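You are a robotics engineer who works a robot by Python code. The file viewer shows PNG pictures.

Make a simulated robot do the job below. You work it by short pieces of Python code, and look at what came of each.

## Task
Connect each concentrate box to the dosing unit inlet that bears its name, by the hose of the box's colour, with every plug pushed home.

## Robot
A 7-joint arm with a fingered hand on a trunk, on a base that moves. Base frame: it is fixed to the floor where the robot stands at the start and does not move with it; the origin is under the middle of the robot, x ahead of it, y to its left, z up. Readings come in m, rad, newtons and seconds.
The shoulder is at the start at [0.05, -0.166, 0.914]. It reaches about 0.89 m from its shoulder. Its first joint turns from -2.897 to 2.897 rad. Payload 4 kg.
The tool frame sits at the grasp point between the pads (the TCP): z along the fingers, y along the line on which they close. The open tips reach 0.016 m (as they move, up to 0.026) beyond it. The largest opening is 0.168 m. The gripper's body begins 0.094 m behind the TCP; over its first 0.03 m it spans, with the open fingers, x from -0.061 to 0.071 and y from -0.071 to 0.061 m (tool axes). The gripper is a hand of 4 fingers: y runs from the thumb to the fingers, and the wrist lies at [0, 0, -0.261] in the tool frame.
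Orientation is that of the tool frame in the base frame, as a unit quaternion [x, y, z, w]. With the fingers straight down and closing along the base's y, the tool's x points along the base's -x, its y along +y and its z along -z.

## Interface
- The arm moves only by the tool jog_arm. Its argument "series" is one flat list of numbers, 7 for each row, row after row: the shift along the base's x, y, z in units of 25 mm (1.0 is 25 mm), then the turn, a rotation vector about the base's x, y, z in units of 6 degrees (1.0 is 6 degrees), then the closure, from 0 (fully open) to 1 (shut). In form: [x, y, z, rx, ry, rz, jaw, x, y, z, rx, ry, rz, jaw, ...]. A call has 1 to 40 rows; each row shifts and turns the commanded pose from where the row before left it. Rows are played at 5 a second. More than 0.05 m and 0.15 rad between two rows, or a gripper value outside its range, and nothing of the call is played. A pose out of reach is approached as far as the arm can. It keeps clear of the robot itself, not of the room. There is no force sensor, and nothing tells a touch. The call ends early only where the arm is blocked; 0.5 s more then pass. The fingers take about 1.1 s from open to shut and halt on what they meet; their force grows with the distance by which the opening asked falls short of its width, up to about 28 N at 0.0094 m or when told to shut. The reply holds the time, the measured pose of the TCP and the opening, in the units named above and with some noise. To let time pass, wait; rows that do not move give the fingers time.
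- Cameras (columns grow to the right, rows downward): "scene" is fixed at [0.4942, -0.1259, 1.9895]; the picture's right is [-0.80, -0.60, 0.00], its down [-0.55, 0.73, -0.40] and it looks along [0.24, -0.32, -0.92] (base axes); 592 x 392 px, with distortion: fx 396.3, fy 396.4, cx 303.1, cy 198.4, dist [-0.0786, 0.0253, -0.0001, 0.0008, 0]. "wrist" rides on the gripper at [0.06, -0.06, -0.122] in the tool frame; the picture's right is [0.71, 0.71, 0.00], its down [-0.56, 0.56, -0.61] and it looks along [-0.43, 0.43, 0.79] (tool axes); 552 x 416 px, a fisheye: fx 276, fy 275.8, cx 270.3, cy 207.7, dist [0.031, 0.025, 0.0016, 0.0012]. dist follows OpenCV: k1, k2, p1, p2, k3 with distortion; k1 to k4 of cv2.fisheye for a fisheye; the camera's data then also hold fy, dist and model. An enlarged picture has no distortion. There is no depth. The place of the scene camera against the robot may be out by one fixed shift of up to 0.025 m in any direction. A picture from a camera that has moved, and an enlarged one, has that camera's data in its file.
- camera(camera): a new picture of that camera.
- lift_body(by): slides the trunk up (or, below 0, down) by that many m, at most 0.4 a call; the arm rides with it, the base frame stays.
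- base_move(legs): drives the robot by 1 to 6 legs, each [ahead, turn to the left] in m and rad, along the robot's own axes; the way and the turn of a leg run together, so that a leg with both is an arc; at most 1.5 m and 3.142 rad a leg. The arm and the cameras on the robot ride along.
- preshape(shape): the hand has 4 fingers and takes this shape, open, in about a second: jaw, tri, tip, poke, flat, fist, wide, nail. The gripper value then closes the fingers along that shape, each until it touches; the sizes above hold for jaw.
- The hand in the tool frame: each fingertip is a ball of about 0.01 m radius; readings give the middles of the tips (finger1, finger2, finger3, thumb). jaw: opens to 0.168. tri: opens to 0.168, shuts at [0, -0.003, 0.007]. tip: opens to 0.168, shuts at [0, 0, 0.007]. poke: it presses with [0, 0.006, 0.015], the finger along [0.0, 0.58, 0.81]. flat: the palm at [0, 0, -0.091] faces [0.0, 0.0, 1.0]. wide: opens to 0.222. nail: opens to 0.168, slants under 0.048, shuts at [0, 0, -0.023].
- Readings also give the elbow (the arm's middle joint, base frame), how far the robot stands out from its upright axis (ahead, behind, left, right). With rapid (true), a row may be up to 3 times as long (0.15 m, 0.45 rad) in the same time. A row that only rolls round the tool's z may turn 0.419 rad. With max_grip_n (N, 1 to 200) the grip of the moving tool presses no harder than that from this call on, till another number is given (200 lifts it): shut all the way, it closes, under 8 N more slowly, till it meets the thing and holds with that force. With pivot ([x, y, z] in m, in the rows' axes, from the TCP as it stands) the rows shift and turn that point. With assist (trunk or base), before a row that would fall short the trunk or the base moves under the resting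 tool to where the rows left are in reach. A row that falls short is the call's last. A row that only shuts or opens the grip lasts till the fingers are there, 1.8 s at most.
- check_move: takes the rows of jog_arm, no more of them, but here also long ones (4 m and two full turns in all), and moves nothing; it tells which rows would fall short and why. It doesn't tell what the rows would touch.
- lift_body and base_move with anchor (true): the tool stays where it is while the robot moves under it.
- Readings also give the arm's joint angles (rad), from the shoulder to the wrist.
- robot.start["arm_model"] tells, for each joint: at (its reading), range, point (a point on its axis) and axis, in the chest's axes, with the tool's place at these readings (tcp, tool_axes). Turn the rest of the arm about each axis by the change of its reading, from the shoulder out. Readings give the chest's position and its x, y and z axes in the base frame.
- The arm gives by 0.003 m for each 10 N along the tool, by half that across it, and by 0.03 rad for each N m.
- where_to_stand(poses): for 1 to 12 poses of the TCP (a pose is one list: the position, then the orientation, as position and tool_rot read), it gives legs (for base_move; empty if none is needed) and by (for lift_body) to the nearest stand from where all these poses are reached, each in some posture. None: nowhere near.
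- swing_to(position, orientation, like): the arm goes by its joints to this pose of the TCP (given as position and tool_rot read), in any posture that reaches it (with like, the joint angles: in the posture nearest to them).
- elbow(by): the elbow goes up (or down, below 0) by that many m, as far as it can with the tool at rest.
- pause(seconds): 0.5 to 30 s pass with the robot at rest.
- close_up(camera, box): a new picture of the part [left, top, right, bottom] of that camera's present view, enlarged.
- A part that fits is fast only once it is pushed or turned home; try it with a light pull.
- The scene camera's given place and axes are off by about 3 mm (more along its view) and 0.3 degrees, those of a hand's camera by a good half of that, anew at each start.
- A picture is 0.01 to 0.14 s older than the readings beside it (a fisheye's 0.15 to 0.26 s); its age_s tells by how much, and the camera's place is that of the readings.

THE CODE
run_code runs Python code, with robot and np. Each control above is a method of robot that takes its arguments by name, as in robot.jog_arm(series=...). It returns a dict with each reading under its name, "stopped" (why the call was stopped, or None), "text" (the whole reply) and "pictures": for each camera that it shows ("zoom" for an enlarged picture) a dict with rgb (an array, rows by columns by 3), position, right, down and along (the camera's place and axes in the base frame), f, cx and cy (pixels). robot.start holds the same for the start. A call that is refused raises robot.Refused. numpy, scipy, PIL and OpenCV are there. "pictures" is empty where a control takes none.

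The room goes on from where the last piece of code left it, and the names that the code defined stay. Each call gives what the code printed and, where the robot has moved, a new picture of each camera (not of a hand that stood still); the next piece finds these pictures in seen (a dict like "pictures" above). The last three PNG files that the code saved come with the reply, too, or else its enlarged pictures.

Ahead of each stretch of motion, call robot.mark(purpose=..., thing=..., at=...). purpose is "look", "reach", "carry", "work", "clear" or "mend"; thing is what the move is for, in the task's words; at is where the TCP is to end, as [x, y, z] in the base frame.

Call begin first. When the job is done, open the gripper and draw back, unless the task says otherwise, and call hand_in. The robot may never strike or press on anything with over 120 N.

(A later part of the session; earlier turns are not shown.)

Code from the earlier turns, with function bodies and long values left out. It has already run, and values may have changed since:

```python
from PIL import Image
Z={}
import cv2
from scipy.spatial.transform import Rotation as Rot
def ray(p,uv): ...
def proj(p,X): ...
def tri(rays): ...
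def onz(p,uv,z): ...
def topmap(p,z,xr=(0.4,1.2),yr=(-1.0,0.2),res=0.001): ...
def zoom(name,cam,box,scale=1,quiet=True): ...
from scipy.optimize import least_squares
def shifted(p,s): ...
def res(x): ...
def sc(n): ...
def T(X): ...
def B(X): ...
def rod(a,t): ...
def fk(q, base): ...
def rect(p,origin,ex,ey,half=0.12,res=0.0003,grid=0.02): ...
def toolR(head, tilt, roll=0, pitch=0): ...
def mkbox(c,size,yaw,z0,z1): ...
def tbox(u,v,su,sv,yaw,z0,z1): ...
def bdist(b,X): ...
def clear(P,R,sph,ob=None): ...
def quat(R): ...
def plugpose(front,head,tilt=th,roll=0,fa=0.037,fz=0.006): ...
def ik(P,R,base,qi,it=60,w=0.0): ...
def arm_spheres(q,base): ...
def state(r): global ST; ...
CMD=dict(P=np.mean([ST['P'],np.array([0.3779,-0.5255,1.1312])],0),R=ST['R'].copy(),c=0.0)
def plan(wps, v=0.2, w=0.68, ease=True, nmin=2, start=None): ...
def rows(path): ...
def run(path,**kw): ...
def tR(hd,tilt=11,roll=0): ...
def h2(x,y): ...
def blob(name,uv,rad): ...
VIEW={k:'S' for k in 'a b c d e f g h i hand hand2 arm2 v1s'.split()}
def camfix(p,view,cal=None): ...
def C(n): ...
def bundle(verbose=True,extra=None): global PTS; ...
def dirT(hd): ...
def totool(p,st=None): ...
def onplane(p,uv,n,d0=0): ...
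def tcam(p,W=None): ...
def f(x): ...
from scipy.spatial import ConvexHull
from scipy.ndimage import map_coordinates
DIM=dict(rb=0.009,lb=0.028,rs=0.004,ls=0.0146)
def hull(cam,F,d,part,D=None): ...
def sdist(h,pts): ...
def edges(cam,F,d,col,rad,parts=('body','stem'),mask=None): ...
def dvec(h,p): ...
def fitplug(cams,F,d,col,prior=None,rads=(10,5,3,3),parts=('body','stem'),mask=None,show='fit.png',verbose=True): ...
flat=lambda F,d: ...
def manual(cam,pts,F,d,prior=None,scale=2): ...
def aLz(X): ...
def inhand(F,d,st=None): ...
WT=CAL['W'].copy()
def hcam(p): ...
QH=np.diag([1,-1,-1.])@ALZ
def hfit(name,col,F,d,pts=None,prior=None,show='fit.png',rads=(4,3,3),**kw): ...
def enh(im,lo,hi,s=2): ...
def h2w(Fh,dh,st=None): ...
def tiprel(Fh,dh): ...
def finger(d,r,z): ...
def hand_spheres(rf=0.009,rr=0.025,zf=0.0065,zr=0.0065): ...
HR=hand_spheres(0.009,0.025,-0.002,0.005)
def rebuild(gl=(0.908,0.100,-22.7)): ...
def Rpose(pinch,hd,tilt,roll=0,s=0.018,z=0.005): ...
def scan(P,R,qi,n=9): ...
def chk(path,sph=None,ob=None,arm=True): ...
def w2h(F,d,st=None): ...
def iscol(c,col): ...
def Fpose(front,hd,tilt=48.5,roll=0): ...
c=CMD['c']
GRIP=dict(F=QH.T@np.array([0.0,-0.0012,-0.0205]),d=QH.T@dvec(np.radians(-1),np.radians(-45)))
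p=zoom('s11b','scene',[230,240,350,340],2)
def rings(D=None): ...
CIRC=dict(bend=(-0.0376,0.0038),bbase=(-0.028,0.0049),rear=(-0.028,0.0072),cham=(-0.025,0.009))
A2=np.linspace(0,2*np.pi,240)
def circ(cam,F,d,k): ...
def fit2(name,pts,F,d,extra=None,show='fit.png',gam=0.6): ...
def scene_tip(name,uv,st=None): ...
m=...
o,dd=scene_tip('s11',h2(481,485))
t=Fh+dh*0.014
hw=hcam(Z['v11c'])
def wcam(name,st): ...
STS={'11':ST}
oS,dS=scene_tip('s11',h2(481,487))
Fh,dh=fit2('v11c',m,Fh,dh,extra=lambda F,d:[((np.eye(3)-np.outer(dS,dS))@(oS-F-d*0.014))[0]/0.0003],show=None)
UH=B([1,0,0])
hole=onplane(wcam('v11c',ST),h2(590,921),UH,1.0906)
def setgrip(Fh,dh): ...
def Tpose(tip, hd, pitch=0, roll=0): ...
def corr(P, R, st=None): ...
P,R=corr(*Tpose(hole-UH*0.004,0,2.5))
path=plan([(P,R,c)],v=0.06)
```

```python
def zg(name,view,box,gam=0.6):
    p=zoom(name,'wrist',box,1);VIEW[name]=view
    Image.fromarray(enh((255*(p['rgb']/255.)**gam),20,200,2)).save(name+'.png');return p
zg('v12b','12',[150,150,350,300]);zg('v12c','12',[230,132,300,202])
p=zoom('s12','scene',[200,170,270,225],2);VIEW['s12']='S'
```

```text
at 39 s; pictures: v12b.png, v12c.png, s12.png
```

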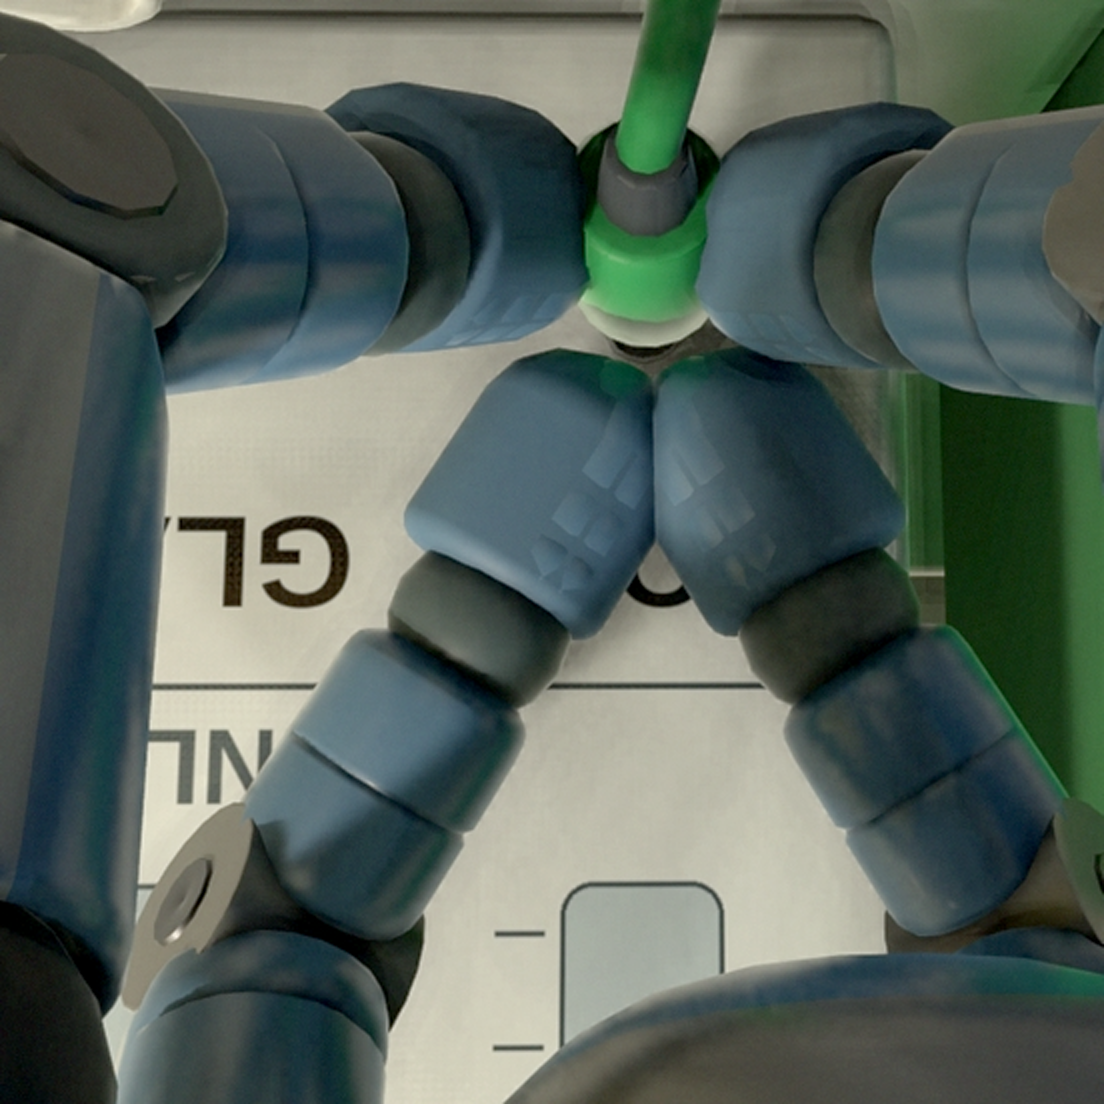

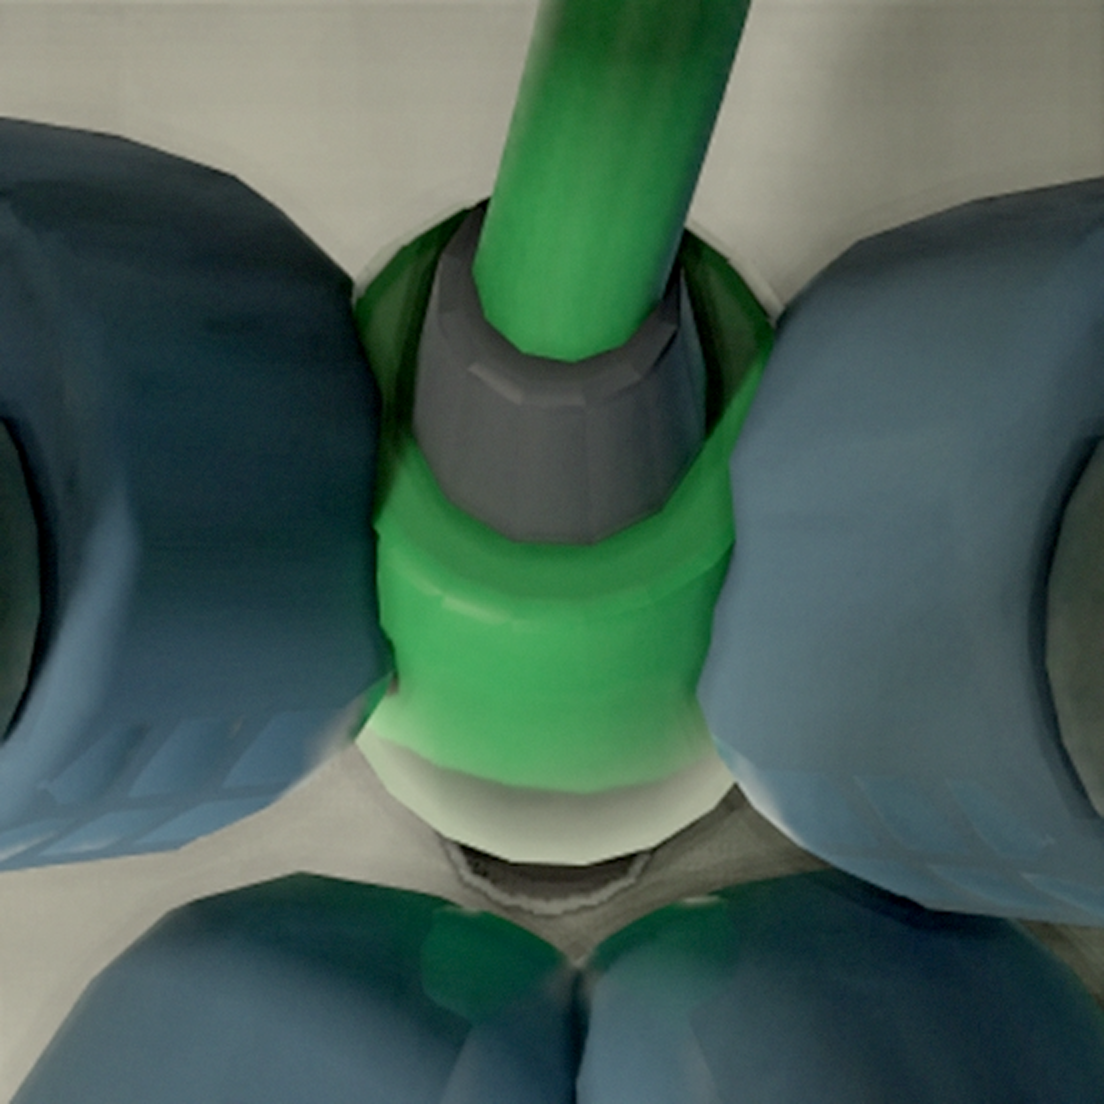

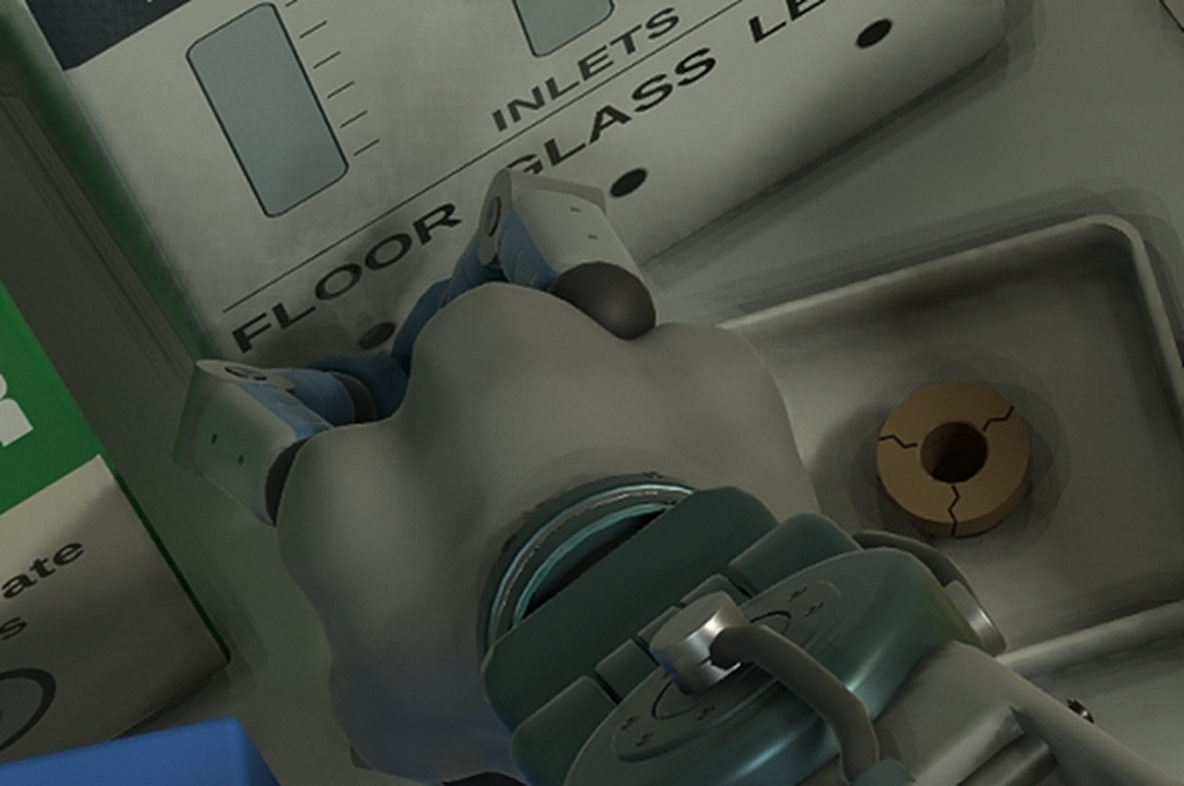

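```python
m=dict(body=[(354,290),(395,247),(460,209),(700,227),(760,280),(357,740),(385,795),(445,838),(520,862),(585,865),(660,842),(736,785)],
       bend=[(440,275),(440,315),(466,370),(525,405),(590,404),(655,370),(465,218)],
       bbase=[(413,425),(438,490),(505,541),(590,545),(660,512),(705,440)])
FP=Fh.copy()
def depthfix(F0,d0,s=0.0003):
    cp=hcam(Z['v11c'])['position'];r0=np.linalg.norm(F0-d0*0.022-cp)
    return lambda F,d:[(np.linalg.norm(F-d*0.022-cp)-r0)/s/0.2]
DF=depthfix(Fh,dh)
Fh,dh=fit2('v12c',m,Fh,dh,extra=DF,show='fit.png');tiprel(Fh,dh);setgrip(Fh,dh)
hole=onplane(wcam('v12c',ST),h2(548,804),UH,1.0906);tip,dw=h2w(Fh+dh*0.014,dh)
print('hole',T(hole),'tip',T(tip),T(dw))
cw=wcam('v12c',ST)
print([T(onplane(cw,h2(*q),UH,1.0906)) for q in[(548,915),(445,845),(650,850),(470,890),(620,893)]])
for nm,st,qs in(('v11b',STS['11'],[(657,819),(592,900),(721,900),(560,858),(660,661)]),('v12b',ST,[(642,883),(562,950),(722,950),(520,934),(660,686)])):
    print([T(onplane(wcam(nm,st),h2(*q),UH,1.0906))[1:].round(4).tolist() for q in qs])
```

```text
front [  0.1  -0.9 -21.4] tip [ 10.4  -1.2 -30.8] yaw -1.4 pitch -42.4 res [-2.  -1.3 -1.  -0.1 -0.8 -1.   1.4 -0.  -0.9 -0.6 -1.1 -0.2 -0.  -0.3 -0.3 -1.1 -2.  -0.3  1.3  0.4  1.   1.3  0.2  0.5  0.7  0.1]
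along -21.9 perp [ 2.6 13.6  2.4]
along -10.3 perp [14.   6.5 15.2]
along -10.8 perp [14.  -5.6 15.5]
along -23.8 perp [  1.6 -15.4   2.2]
hole [ 1.0906 -0.0463  0.8456] tip [ 1.085  -0.0458  0.8445] [0.9994 0.0007 0.0348]
[array([ 1.0906, -0.0462,  0.8507]), array([ 1.0906, -0.0508,  0.8476]), array([ 1.0906, -0.0417,  0.8477]), array([ 1.0906, -0.0497,  0.8496]), array([ 1.0906, -0.043 ,  0.8497])]
[[-0.0459, 0.9172], [-0.0557, 0.9293], [-0.036, 0.9292], [-0.0607, 0.923], [-0.0455, 0.8931]]
[[-0.046, 0.9165], [-0.0558, 0.9245], [-0.0361, 0.9246], [-0.061, 0.9226], [-0.0439, 0.8924]]
at 39 s; pictures: fit.png
```

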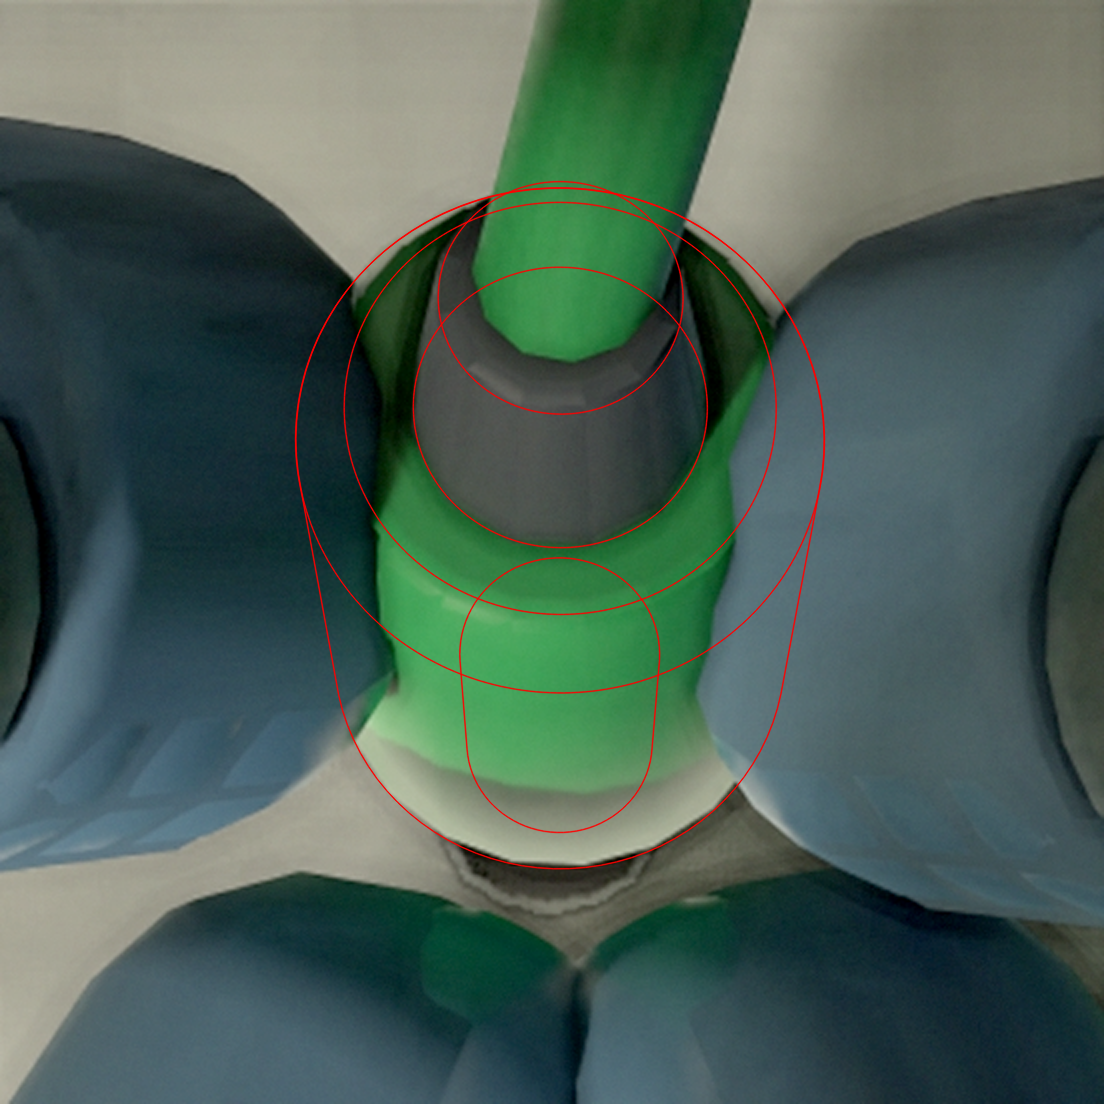

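```python
dlt=T(hole-tip);R_=CMD['R'];P_=CMD['P']
path=[(P_+B([0.0015,dlt[1],dlt[2]]),R_,c)]+[(P_+B([u,dlt[1],dlt[2]]),R_,c) for u in(0.004,0.007,0.010,0.0135)]
robot.mark(purpose='work',thing='green hose plug into the FLOOR inlet',at=path[-1][0].tolist())
r=run(path);STS['13']=ST
zg('v13b','13',[150,150,350,300]);zg('v13c','13',[230,132,300,202])
print([T(onplane(wcam('v13b',ST),h2(*q),UH,1.0906))[1:].round(4).tolist() for q in [(642,883)]])
```

```text
t 40.7 stopped None | TCP(table) [ 1.0638 -0.0458  0.8598] err mm [-7.5245 -1.6036 -1.5378] rot err deg [ 0.01  0.58 -0.01]
 gap 0.0315 tips [[0.0181, -0.0004, 0.0026], [-0.0005, 0.0087, -0.0007], [-0.0088, -0.0002, -0.0014], [0.0001, -0.0216, 0.0041]] q [ 1.04  -1.155  0.803  1.679  0.066 -0.096 -0.709] base [0.3277, -0.0514, -0.318, 1.0952]
[[-0.0469, 0.9154]]
at 42 s; pictures: scene, wrist, v13b.png, v13c.png
```

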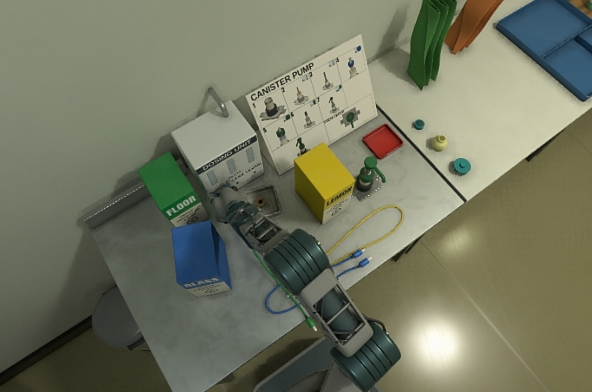

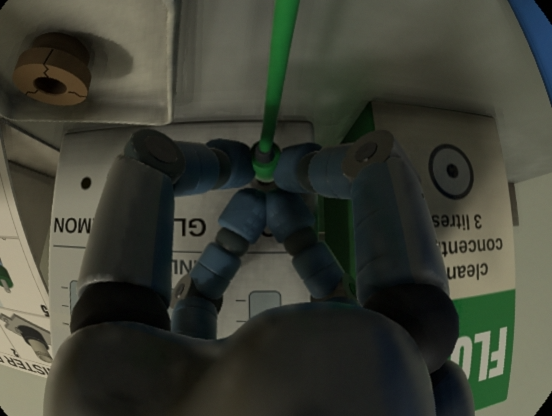

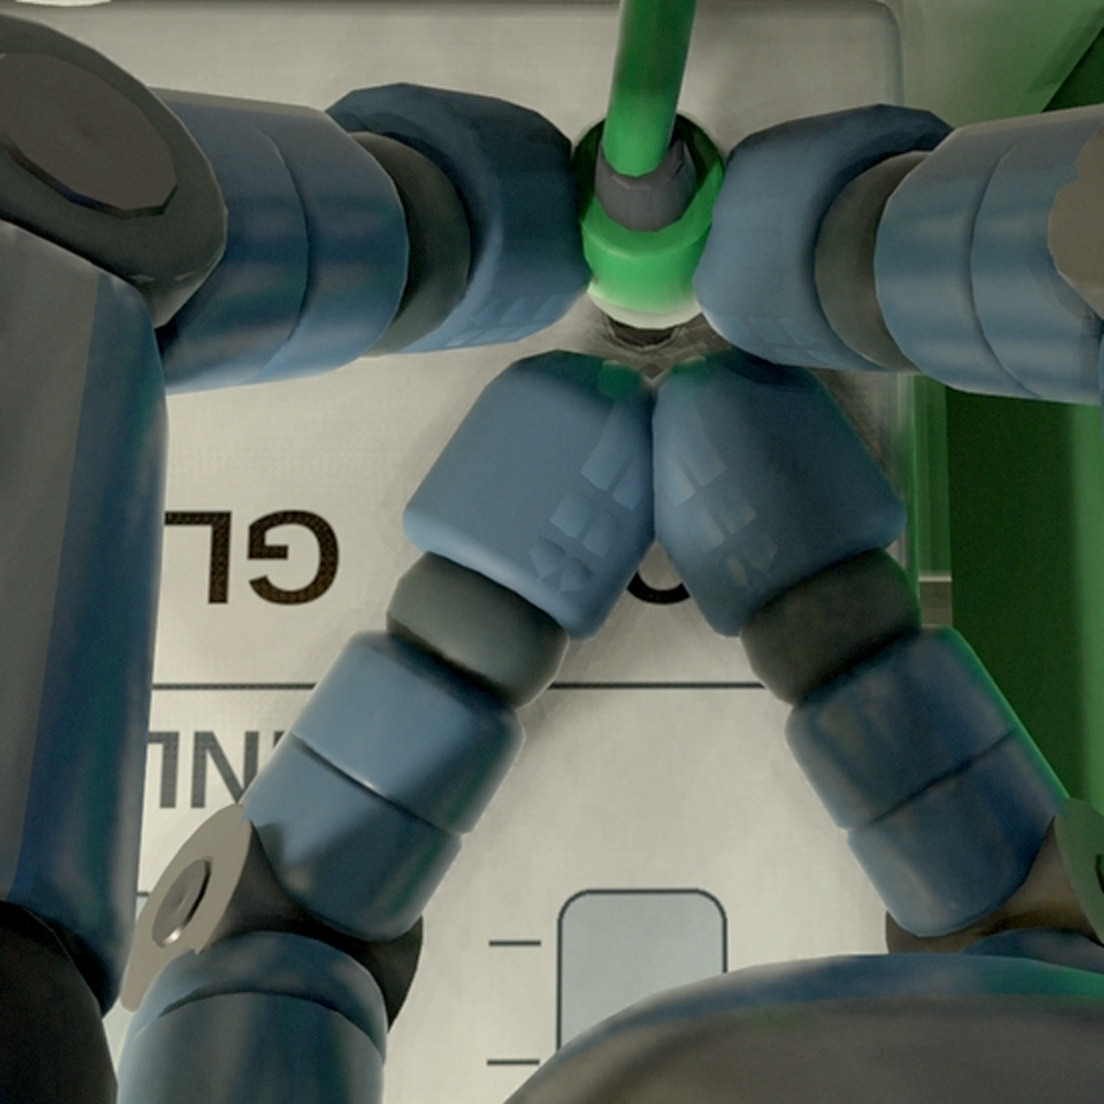

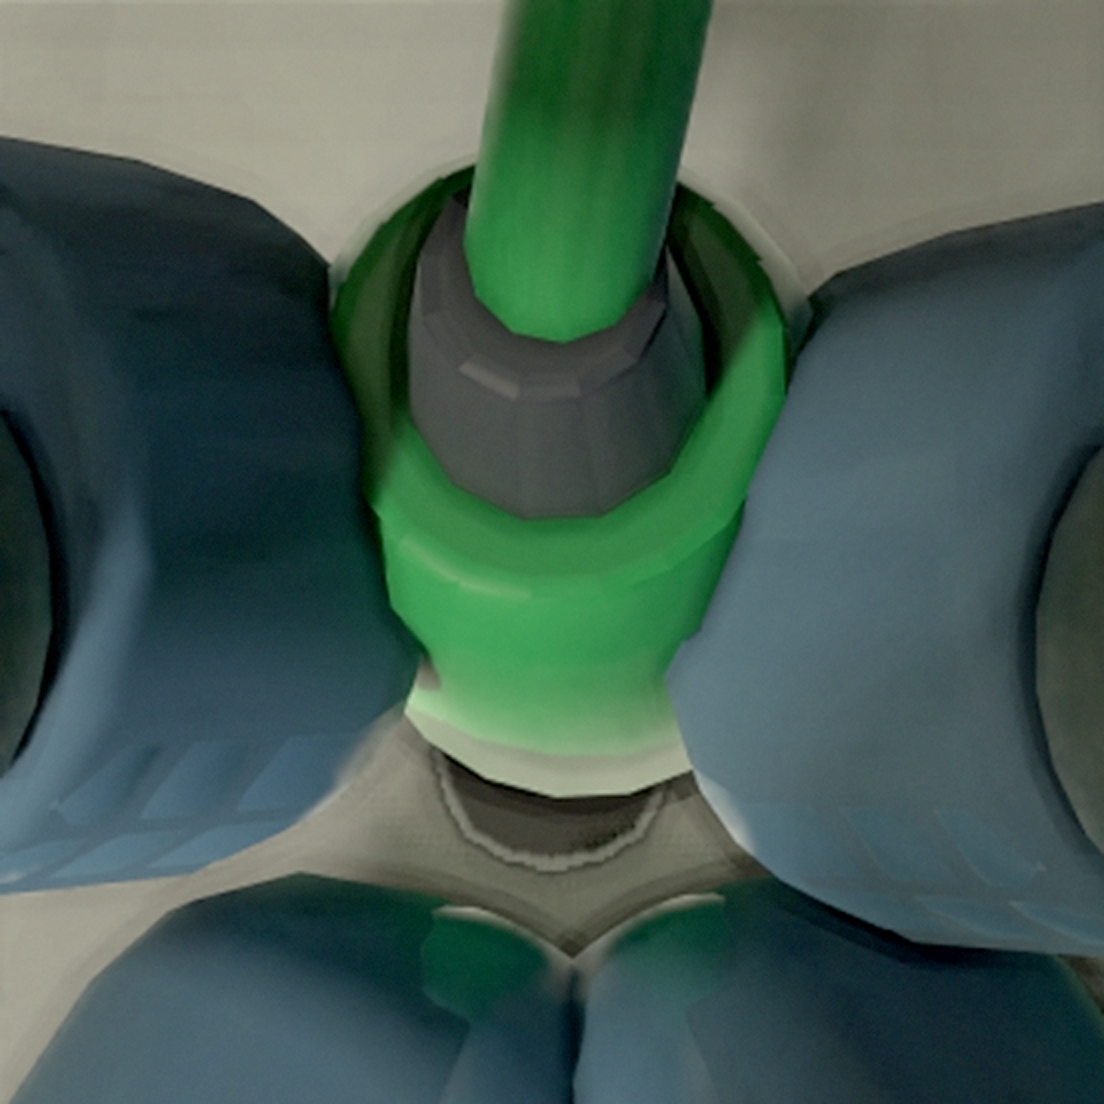

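```python
m=dict(body=[(330,265),(375,210),(465,160),(690,177),(765,230),(808,296),(405,710),(480,775),(555,797),(620,795),(694,771)],
       bend=[(421,260),(421,310),(450,360),(510,398),(575,397),(640,360),(668,305),(455,200)],
       bbase=[(410,400),(440,478),(525,519),(600,516),(672,470),(706,390)])
F0,d0=Fh.copy(),dh.copy()
Fh,dh=fit2('v13c',m,Fh,dh,show='fit.png');tiprel(Fh,dh)
cw=wcam('v13c',ST);tip,dw=h2w(Fh+dh*0.014,dh)
rim=np.array([T(onplane(cw,h2(*q),UH,1.0906)) for q in[(550,872),(437,775),(660,800),(470,845),(630,845)]])
o=least_squares(lambda x:np.linalg.norm(rim[:,1:]-x[:2],axis=1)-x[2],[-0.046,0.846,0.005]);print('hole',o.x,'tip',T(tip),T(dw))
print('tip on face along the view ray',T(onplane(cw,proj(cw,tip)[0],UH,1.0906)))
```

```text
front [ -3.3   0.1 -21.6] tip [  6.3   0.4 -31.7] yaw 1.8 pitch -46.7 res [ 0.7  0.8 -1.  -1.9 -0.   0.2 -0.8  0.1 -0.2 -0.5 -0.1  0.4  0.4 -0.9 -0.9 -1.3 -0.1  0.5 -0.1 -0.1  2.6  0.6  0.7  0.8  0.3]
along -20.2 perp [ 4.1 12.8  4.2]
along -9.4 perp [16.2  5.9 15.4]
along -10.4 perp [16.5 -6.3 15.3]
along -21.3 perp [  2.5 -14.9   1.9]
hole [-0.0467  0.8457  0.005 ] tip [ 1.0902 -0.0448  0.8412] [ 0.9976  0.0432 -0.0549]
tip on face along the view ray [ 1.0906 -0.0448  0.8411]
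at 42 s; pictures: fit.png
```

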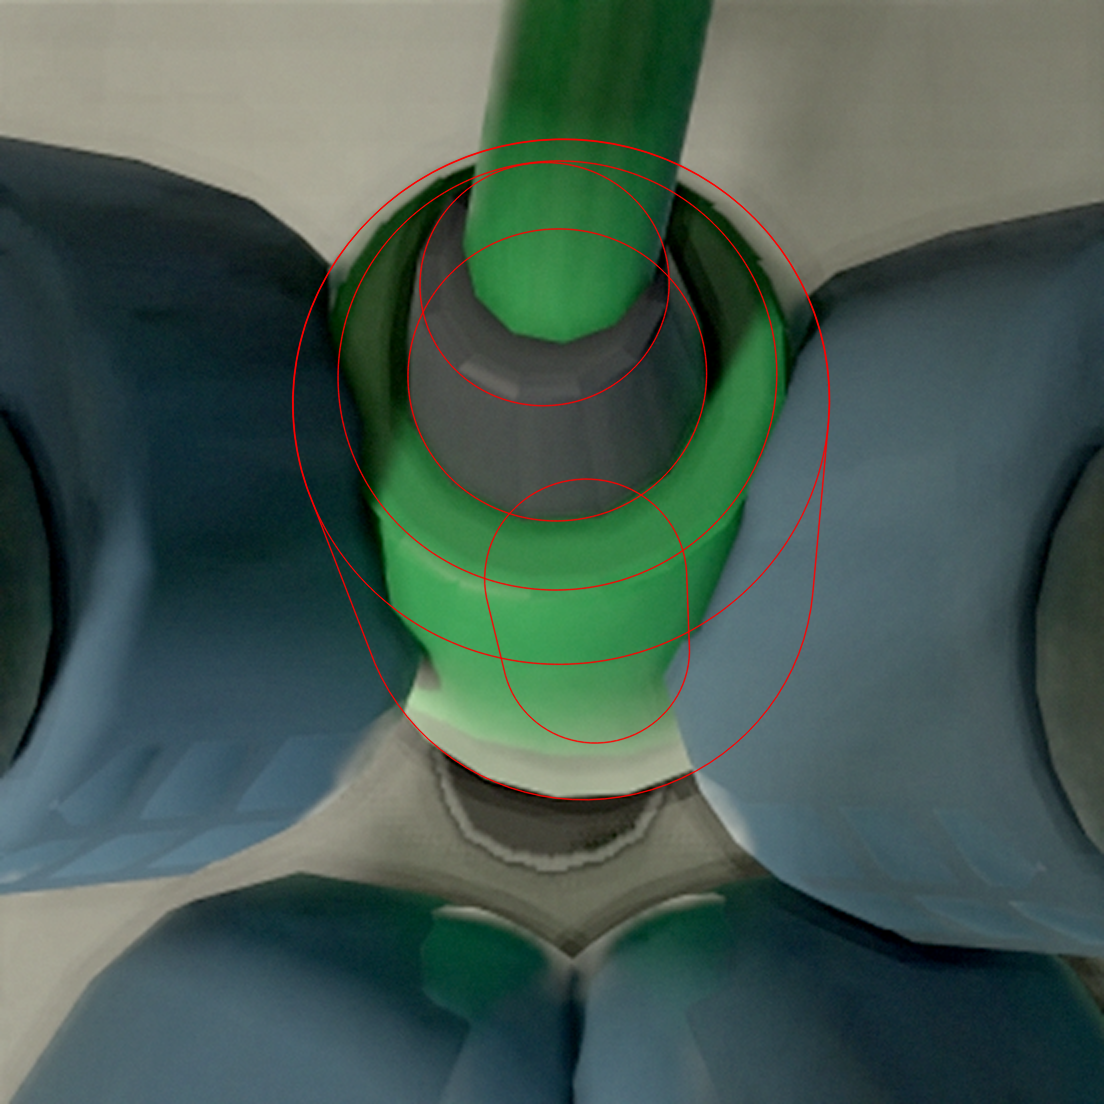

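```python
def samp(im,P_): return np.stack([map_coordinates(im[...,i],[P_[:,1],P_[:,0]],order=1,mode='nearest') for i in range(im.shape[2])],1)
def arcpts(cam,F,d,a,r,angs):
    e1=np.cross([0,0,1.],d);e1/=np.linalg.norm(e1);e2=np.cross(d,e1);an=np.radians(angs)
    Q=proj(cam,F+d*a+r*(np.sin(an)[:,None]*e1+np.cos(an)[:,None]*e2));c_=proj(cam,F+d*a)[0];N=Q-c_;return Q,N/np.linalg.norm(N,axis=1)[:,None]
def prof(im,Q,N,rad):
    ts=np.arange(-rad,rad+.01,0.5);return ts,np.array([samp(im,q+ts[:,None]*n) for q,n in zip(Q,N)])
def autofit(name,F,d,col,depth=None,show='fit.png',wide=22):
    cam=hcam(Z[name]);g=255*(cam['rgb']/255.)**0.6;g=cv2.GaussianBlur(g,(0,0),0.8)
    sat=((g.max(2)-g.min(2))/(g.max(2)+8))[...,None]*255
    x=np.r_[F,np.arctan2(d[1],d[0]),np.arcsin(d[2])];cp=cam['position'];r0=depth or np.linalg.norm(F-d*0.022-cp)
    spec=dict(bbase=(-0.028,0.0049,np.linspace(-80,80,33),sat),front=(-0.0006,0.009,np.linspace(-36,36,25),g))
    for it,rad in enumerate((wide,8,4)):
        F,d=x[:3],dvec(*x[3:]);E={}
        for k,(a,r,an,im) in spec.items():
            Q,N=arcpts(cam,F,d,a,r,an)
            if it==0:   # whole-arc search for a shift
                best=(-1e9,None)
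                for dx in np.arange(-rad,rad+1,1.):
                    for dy in np.arange(-rad*1.5,rad*1.5+1,1.):
                        df=samp(im,Q+[dx,dy]+2*N)-samp(im,Q+[dx,dy]-2*N)
                        s=np.clip(df[:,0],-30,30).mean() if k=='bbase' else np.minimum(np.linalg.norm(df,axis=1),18).mean()
                        if s>best[0]: best=(s,np.array([dx,dy]))
                Q=Q+best[1];rr=4
            else: rr=rad
            ts,pr=prof(im,Q,N,rr+2);df=pr[:,6:]-pr[:,:-6];gr=df[...,0] if k=='bbase' else np.linalg.norm(df,axis=2)
            j=gr.argmax(1);ok=(gr.max(1)>6)&(j>0)&(j<gr.shape[1]-1);E[k]=(Q+ts[3:-3][j][:,None]*N)[ok]
        def f(x):
            F,d=x[:3],dvec(*x[3:])
            return np.r_[sdist(ConvexHull(circ(cam,F,d,'bbase')),E['bbase']),sdist(hull(cam,F,d,'body')[0],E['front']),(np.linalg.norm(F-d*0.022-cp)-r0)/0.00003]
        o=least_squares(f,x,x_scale=[1e-3]*3+[0.03]*2,loss='soft_l1');x=o.x
    F,d=x[:3],dvec(*x[3:])
    print(name,'front',(F*1e3).round(1),'tip',((F+d*0.014)*1e3).round(1),'yaw',np.degrees(x[3]).round(1),'pitch',np.degrees(x[4]).round(1),'rms',np.sqrt(np.mean(o.fun**2)).round(2),[len(e) for e in E.values()])
    if show:
        im=enh(g,20,200,2)
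        for uv in [circ(cam,F,d,k) for k in('bend','bbase')]+[(lambda h,uv:uv[h.vertices])(*hull(cam,F,d,k)) for k in('body','stem')]:
            cv2.polylines(im,[np.round((uv*2+0.5)*16).astype(np.int32)],True,(255,0,0),1,cv2.LINE_AA,4)
        for e in E.values():
            for q in e: cv2.circle(im,tuple(np.round(q*2+0.5).astype(int)),2,(255,0,255),-1)
        Image.fromarray(im).save(show)
    return F,d
autofit('v11c',F0,d0,'g',show=None);autofit('v12c',F0,d0,'g',show='fit1.png');autofit('v13c',Fh,dh,'g',show=None)
# picture of the dosing face, to find the holes from its lettering
def ortho(cam,O,ex,box,res=0.0002):
    xs=np.arange(box[0],box[1],res);zs=np.arange(box[3],box[2],-res)
    X=O+xs[None,:,None]*ex+zs[:,None,None]*np.array([0,0,1.])
    uv=proj(cam,X.reshape(-1,3)).reshape(len(zs),len(xs),2).astype(np.float32)
    return cv2.remap(cam['rgb'],uv[...,0],uv[...,1],cv2.INTER_CUBIC)
EX=B([0,-1,0]);bx=(-0.04,0.08,-0.05,0.10)
H0=B([1.0906,-0.0463,0.8457])
Image.fromarray(np.hstack([enh(255*(ortho(cm,O_,EX,bx,0.00025)/255.)**0.6,20,200,1) for cm,O_ in((C('v2a'),PTS['iF']),(wcam('v11b',STS['11']),B([1.0906,-0.0461,0.8464])),(wcam('v13b',STS['13']),B([1.0906,-0.0467,0.8457])))])).save('x1.png')
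```

```text
v11c front [  0.4  -1.1 -21.1] tip [ 10.9  -1.4 -30.4] yaw -1.8 pitch -41.8 rms 0.85 [33, 25]
v12c front [ -0.1  -0.9 -21.5] tip [ 10.3  -1.2 -31. ] yaw -1.2 pitch -42.5 rms 0.73 [33, 25]
v13c front [ -3.2  -0.6 -21.5] tip [  6.4  -0.6 -31.7] yaw -0.1 pitch -46.5 rms 1.61 [33, 17]
at 42 s; pictures: fit1.png, x1.png
```

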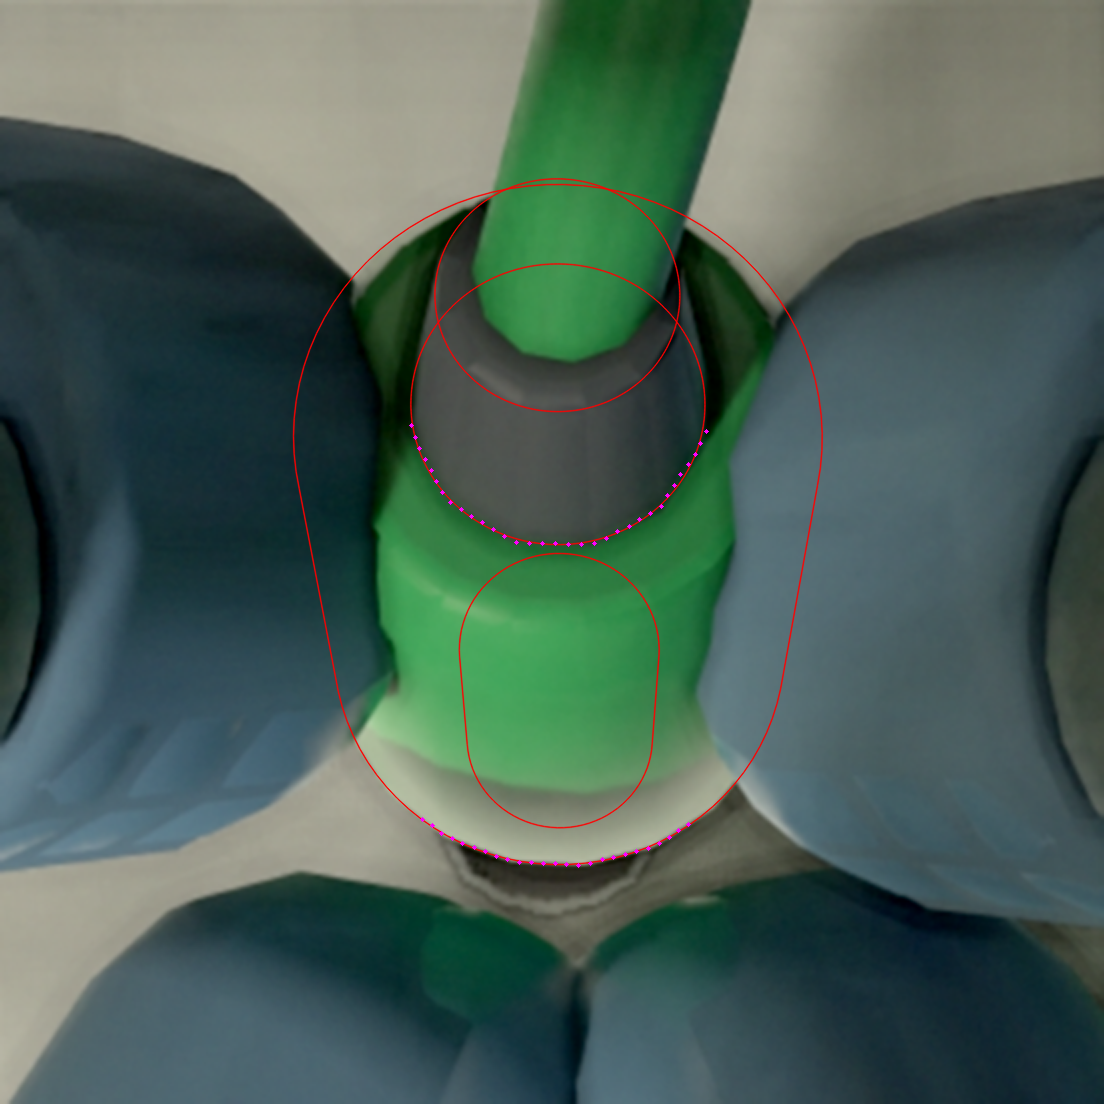

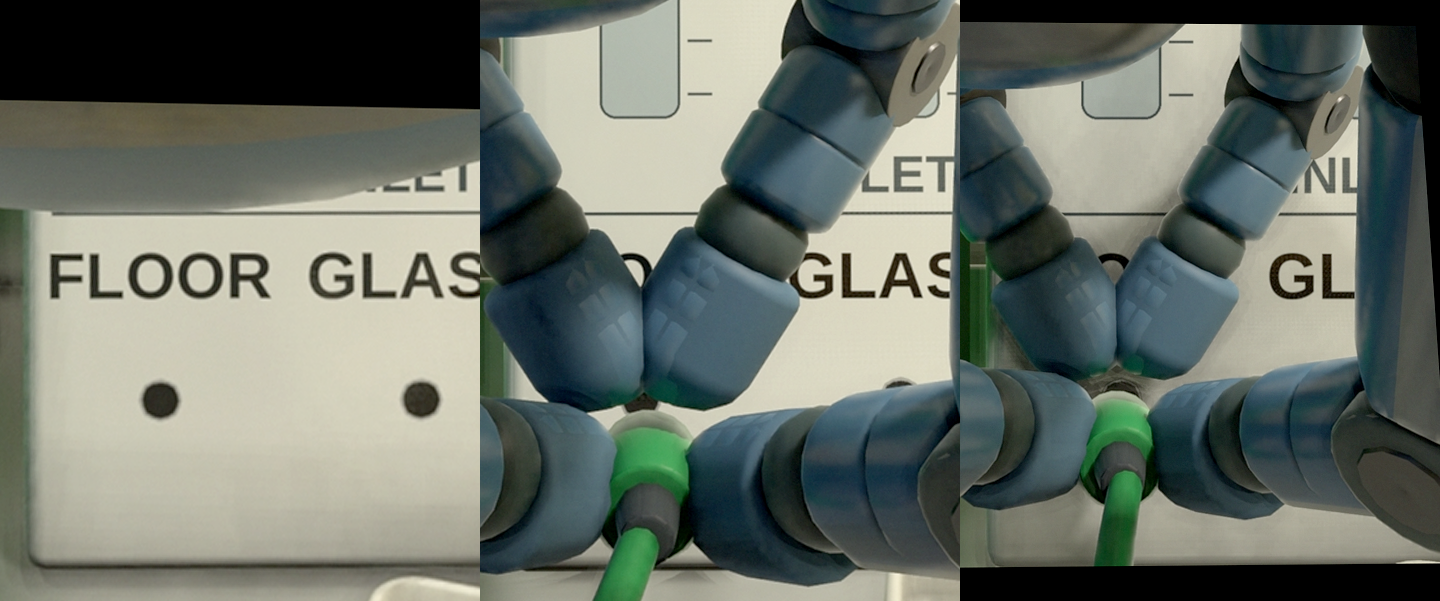

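```python
def hp(im,mask):
    g=np.log(im.astype(np.float32).mean(2)+6);m=mask.astype(np.float32)
    bg=cv2.morphologyEx(g,cv2.MORPH_CLOSE,np.ones((17,17),np.uint8))
    return cv2.GaussianBlur(np.clip((bg-g)*1.2-0.08,0,1),(0,0),1.0)*m
def facemask(im,k=19,er=9):
    f=im.astype(np.float32);g=f.mean(2);ref=np.percentile(g,92)
    m=((g>0.62*ref)&(f[...,2]<f[...,0]*1.08)&(f[...,1]<f[...,0]*1.18)).astype(np.uint8)
    m=cv2.morphologyEx(m,cv2.MORPH_OPEN,np.ones((3,3),np.uint8))
    m=cv2.morphologyEx(m,cv2.MORPH_CLOSE,cv2.getStructuringElement(cv2.MORPH_ELLIPSE,(k,k)))
    return cv2.erode(m,cv2.getStructuringElement(cv2.MORPH_ELLIPSE,(er,er)))
RES=0.00025
TPL={}
def mktpl(key,cam,O,ex,box):
    im=ortho(cam,O,ex,box,RES);m=facemask(im);TPL[key]=(hp(im,m),m,box)
def match(key,cam,O,ex,rng=20,show=None):
    t,tm,box=TPL[key];im=ortho(cam,O,ex,box,RES);m=facemask(im);h=hp(im,m)
    sc_=np.zeros((2*rng+1,2*rng+1))
    for i,dy in enumerate(range(-rng,rng+1)):
        for j,dx in enumerate(range(-rng,rng+1)):
            hh=np.roll(h,(-dy,-dx),(0,1));mm=np.roll(m,(-dy,-dx),(0,1))&tm
            a=hh*mm;b=t*mm;sc_[i,j]=(a*b).sum()/np.sqrt((a*a).sum()*(b*b).sum()+1e-9)
    i,j=np.unravel_index(sc_[1:-1,1:-1].argmax(),(2*rng-1,2*rng-1));i+=1;j+=1
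    par=lambda a,b,c:0.5*(a-c)/(a-2*b+c)
    dy=i-rng+par(*sc_[i-1:i+2,j]);dx=j-rng+par(*sc_[i,j-1:j+2])
    if show: Image.fromarray((np.stack([t,np.roll(h,(-round(dy),-round(dx)),(0,1)),0.3*m+0.3*tm],2)*255).clip(0,255).astype(np.uint8)).save(show)
    return O+ex*dx*RES-np.array([0,0,dy*RES]),round(float(sc_[i,j]),2)
mktpl('iF',C('v2a'),PTS['iF'],EX,(-0.04,0.08,0.012,0.047))
mktpl('iFw',wcam('v11b',STS['11']),B([1.0906,-0.0461,0.8464]),EX,(-0.03,0.07,0.012,0.09))
for k in('11','12','13'):
    for key in('iF','iFw'):
        h,s=match(key,wcam('v%sb'%k,STS[k]),H0,EX,show='x%s.png'%key);print(k,key,T(h),s)
```

```text
11 iF [ 1.0906 -0.0458  0.8464] 0.92
11 iFw [ 1.0906 -0.0461  0.8464] 1.0
12 iF [ 1.0906 -0.0465  0.8457] 0.99
12 iFw [ 1.0906 -0.0465  0.8457] 0.95
13 iF [ 1.0906 -0.0466  0.8456] 0.98
13 iFw [ 1.0906 -0.0469  0.8455] 0.97
at 42 s; pictures: xiF.png, xiFw.png
```

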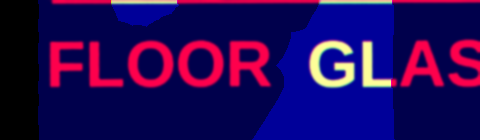

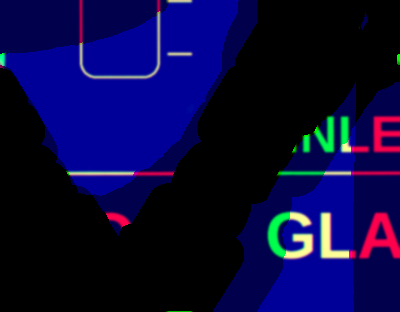

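```python
NV=[13]
def look(key,O,ex,col,depth=None,show=True,box=(230,132,300,202),wide=22):
    global Fh,dh,HOLE,TIP
    NV[0]+=1;k=str(NV[0]);STS[k]=ST
    for sfx,bx_ in(('b',[150,150,350,300]),('c',list(box))):
        Z['v'+k+sfx]=robot.close_up(camera='wrist',box=bx_)['pictures']['zoom'];VIEW['v'+k+sfx]=k
    Fh,dh=autofit('v'+k+'c',Fh,dh,col,depth,show='fit%s.png'%k if show else None,wide=wide);setgrip(Fh,dh)
    HOLE,s=match(key,wcam('v'+k+'b',ST),O,ex);TIP,dw=h2w(Fh+dh*0.014,dh);n=np.cross([0,0,1.],ex)
    e=HOLE-TIP;print('  hole',T(HOLE),s,'| hole-tip mm: ahead %.1f left %.1f up %.1f'%(e@n*1e3,-e@ex*1e3,e[2]*1e3),'| plug yaw %.1f pitch %.1f'%(np.degrees(np.arcsin(-dw@ex)),np.degrees(np.arcsin(dw[2]))))
    return e
def turn_about(P,R,X,rv):
    Q=Rot.from_rotvec(rv).as_matrix();return X+Q@(P-X),Q@R
robot.mark(purpose='mend',thing='green hose plug into the FLOOR inlet',at=(CMD['P']-UH*0.009).tolist())
P_,R_=CMD['P']-UH*0.0095,CMD['R']
P2,R2=turn_about(P_+B([0,-0.001,0.0035]),R_,tip-UH*0.003,EX*np.radians(2.5))
r=run([(CMD['P']-UH*0.005,R_,c),(P_,R_,c),(P2,R2,c)])
e=look('iF',H0,EX,'g')
```

```text
t 43.2 stopped None | TCP(table) [ 1.0608 -0.0467  0.8638] err mm [ 0.0069 -1.4733  0.0934] rot err deg [-0.01  0.04 -0.09]
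 gap 0.0316 tips [[0.0181, -0.0004, 0.0026], [-0.0005, 0.0087, -0.0007], [-0.0088, -0.0002, -0.0014], [0.0001, -0.0216, 0.0041]] q [ 1.07  -1.192  0.791  1.726  0.075 -0.187 -0.7  ] base [0.3279, -0.0514, -0.318, 1.0963]
v14c front [ -3.3  -0.8 -21.5] tip [  6.4  -0.9 -31.6] yaw -0.6 pitch -46.2 rms 1.84 [32, 21]
  hole [ 1.0906 -0.0463  0.846 ] 0.96 | hole-tip mm: ahead 2.4 left 0.7 up -0.8 | plug yaw 0.7 pitch 0.4
at 43 s; pictures: scene, wrist, fit14.png
```

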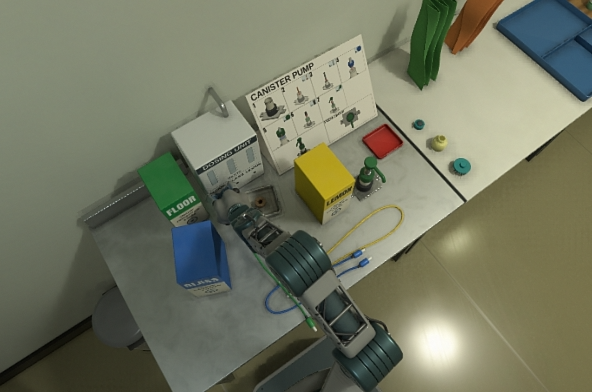

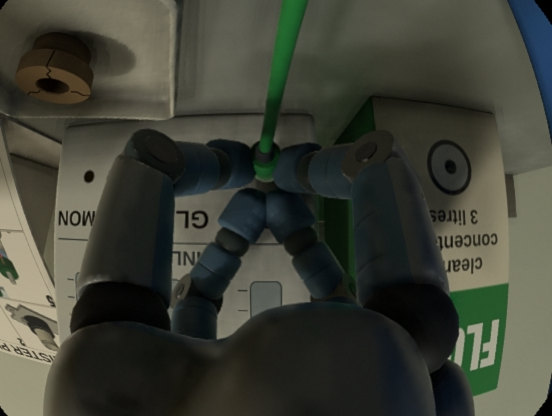

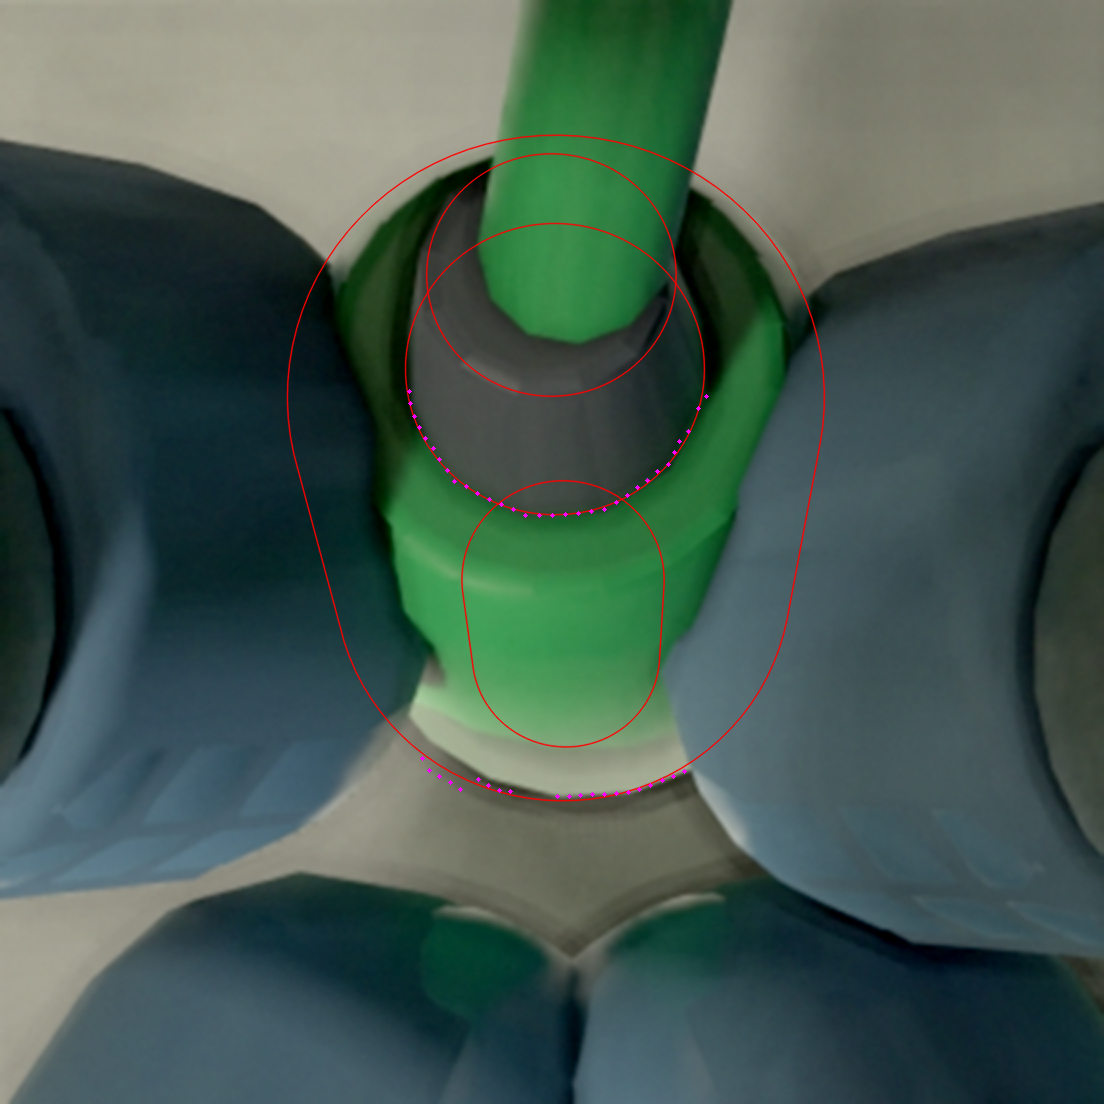

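```python
def chroma(g,col):
    r,gg,b=g[...,0],g[...,1],g[...,2];s=g.mean(2)+10
    return ({'g':gg-r,'b':b-r,'y':(r+gg)/2-b}[col]/s*255)[...,None]
def autofit(name,F,d,col,depth=None,show='fit.png',wide=22):
    cam=hcam(Z[name]);g=255*(cam['rgb']/255.)**0.6;g=cv2.GaussianBlur(g,(0,0),0.8)
    ch=-chroma(cv2.GaussianBlur(g,(0,0),1.0),col)
    x=np.r_[F,np.arctan2(d[1],d[0]),np.arcsin(d[2])];cp=cam['position'];r0=depth or np.linalg.norm(F-d*0.022-cp)
    spec=dict(bbase=(-0.028,0.0049,np.linspace(-80,80,33),-ch),front=(-0.0006,0.009,np.linspace(-42,42,29),ch))
    for it,rad in enumerate((wide,5,3)):
        F,d=x[:3],dvec(*x[3:]);E={}
        for k,(a,r,an,im) in spec.items():
            Q,N=arcpts(cam,F,d,a,r,an);rr=rad
            if it==0:
                best=(-1e9,None)
                for dx in np.arange(-rad,rad+1,1.):
                    for dy in np.arange(-rad*1.5,rad*1.5+1,1.):
                        df=samp(im,Q+[dx,dy]+2.5*N)-samp(im,Q+[dx,dy]-2.5*N)
                        s=np.clip(df[:,0],-30,30).mean() if k=='bbase' else (np.clip(df[:,0],-14,14)+np.minimum(np.linalg.norm(samp(g,Q+[dx,dy]+2*N)-samp(g,Q+[dx,dy]-2*N),axis=1),40)*0.35).mean()
                        if s>best[0]: best=(s,np.array([dx,dy]))
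                Q=Q+best[1];rr=4
            ts,pr=prof(im,Q,N,rr+2);gr=(pr[:,6:]-pr[:,:-6])[...,0]
            if k=='front':
                _,pg=prof(g,Q,N,rr+2);gr=np.clip(gr,0,None)*np.sqrt(np.linalg.norm(pg[:,6:]-pg[:,:-6],axis=2))/4
            j=gr.argmax(1);ok=(gr.max(1)>5)&(j>0)&(j<gr.shape[1]-1);E[k]=(Q+ts[3:-3][j][:,None]*N)[ok]
        def f(x):
            F,d=x[:3],dvec(*x[3:])
            return np.r_[sdist(ConvexHull(circ(cam,F,d,'bbase')),E['bbase']),sdist(hull(cam,F,d,'body')[0],E['front']),(np.linalg.norm(F-d*0.022-cp)-r0)/0.00003]
        o=least_squares(f,x,x_scale=[1e-3]*3+[0.03]*2,loss='soft_l1');x=o.x
    F,d=x[:3],dvec(*x[3:])
    print(name,'front',(F*1e3).round(1),'tip',((F+d*0.014)*1e3).round(1),'yaw',np.degrees(x[3]).round(1),'pitch',np.degrees(x[4]).round(1),'rms',np.sqrt(np.mean(o.fun**2)).round(2),[len(e) for e in E.values()])
    if show:
        im=enh(g,20,200,2)
        for uv in [circ(cam,F,d,k) for k in('bend','bbase')]+[(lambda h,uv:uv[h.vertices])(*hull(cam,F,d,k)) for k in('body','stem')]:
            cv2.polylines(im,[np.round((uv*2+0.5)*16).astype(np.int32)],True,(255,0,0),1,cv2.LINE_AA,4)
        for e in E.values():
            for q in e: cv2.circle(im,tuple(np.round(q*2+0.5).astype(int)),2,(255,0,255),-1)
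        Image.fromarray(im).save(show)
    return F,d
autofit('v11c',F0,d0,'g',show=None);autofit('v12c',F0,d0,'g',show=None);autofit('v13c',Fh,dh,'g',show=None)
Fh,dh=autofit('v14c',Fh,dh,'g');setgrip(Fh,dh);TIP,dw=h2w(Fh+dh*0.014,dh);print(T(HOLE-TIP),T(dw))
```

```text
v11c front [  0.4  -1.1 -21.1] tip [ 10.9  -1.4 -30.4] yaw -1.7 pitch -41.8 rms 0.74 [33, 28]
v12c front [  0.1  -0.7 -21.4] tip [ 10.4  -0.8 -30.8] yaw -0.7 pitch -42.3 rms 0.86 [33, 24]
v13c front [ -3.3   0.  -21.5] tip [  6.3   0.3 -31.7] yaw 1.8 pitch -46.6 rms 0.76 [33, 23]
v14c front [ -3.3   0.2 -21.6] tip [  6.3   0.5 -31.7] yaw 2.1 pitch -46.5 rms 0.71 [33, 23]
[ 0.0024 -0.0006 -0.0006] [0.999  0.0449 0.0023]
at 43 s; pictures: fit.png
```

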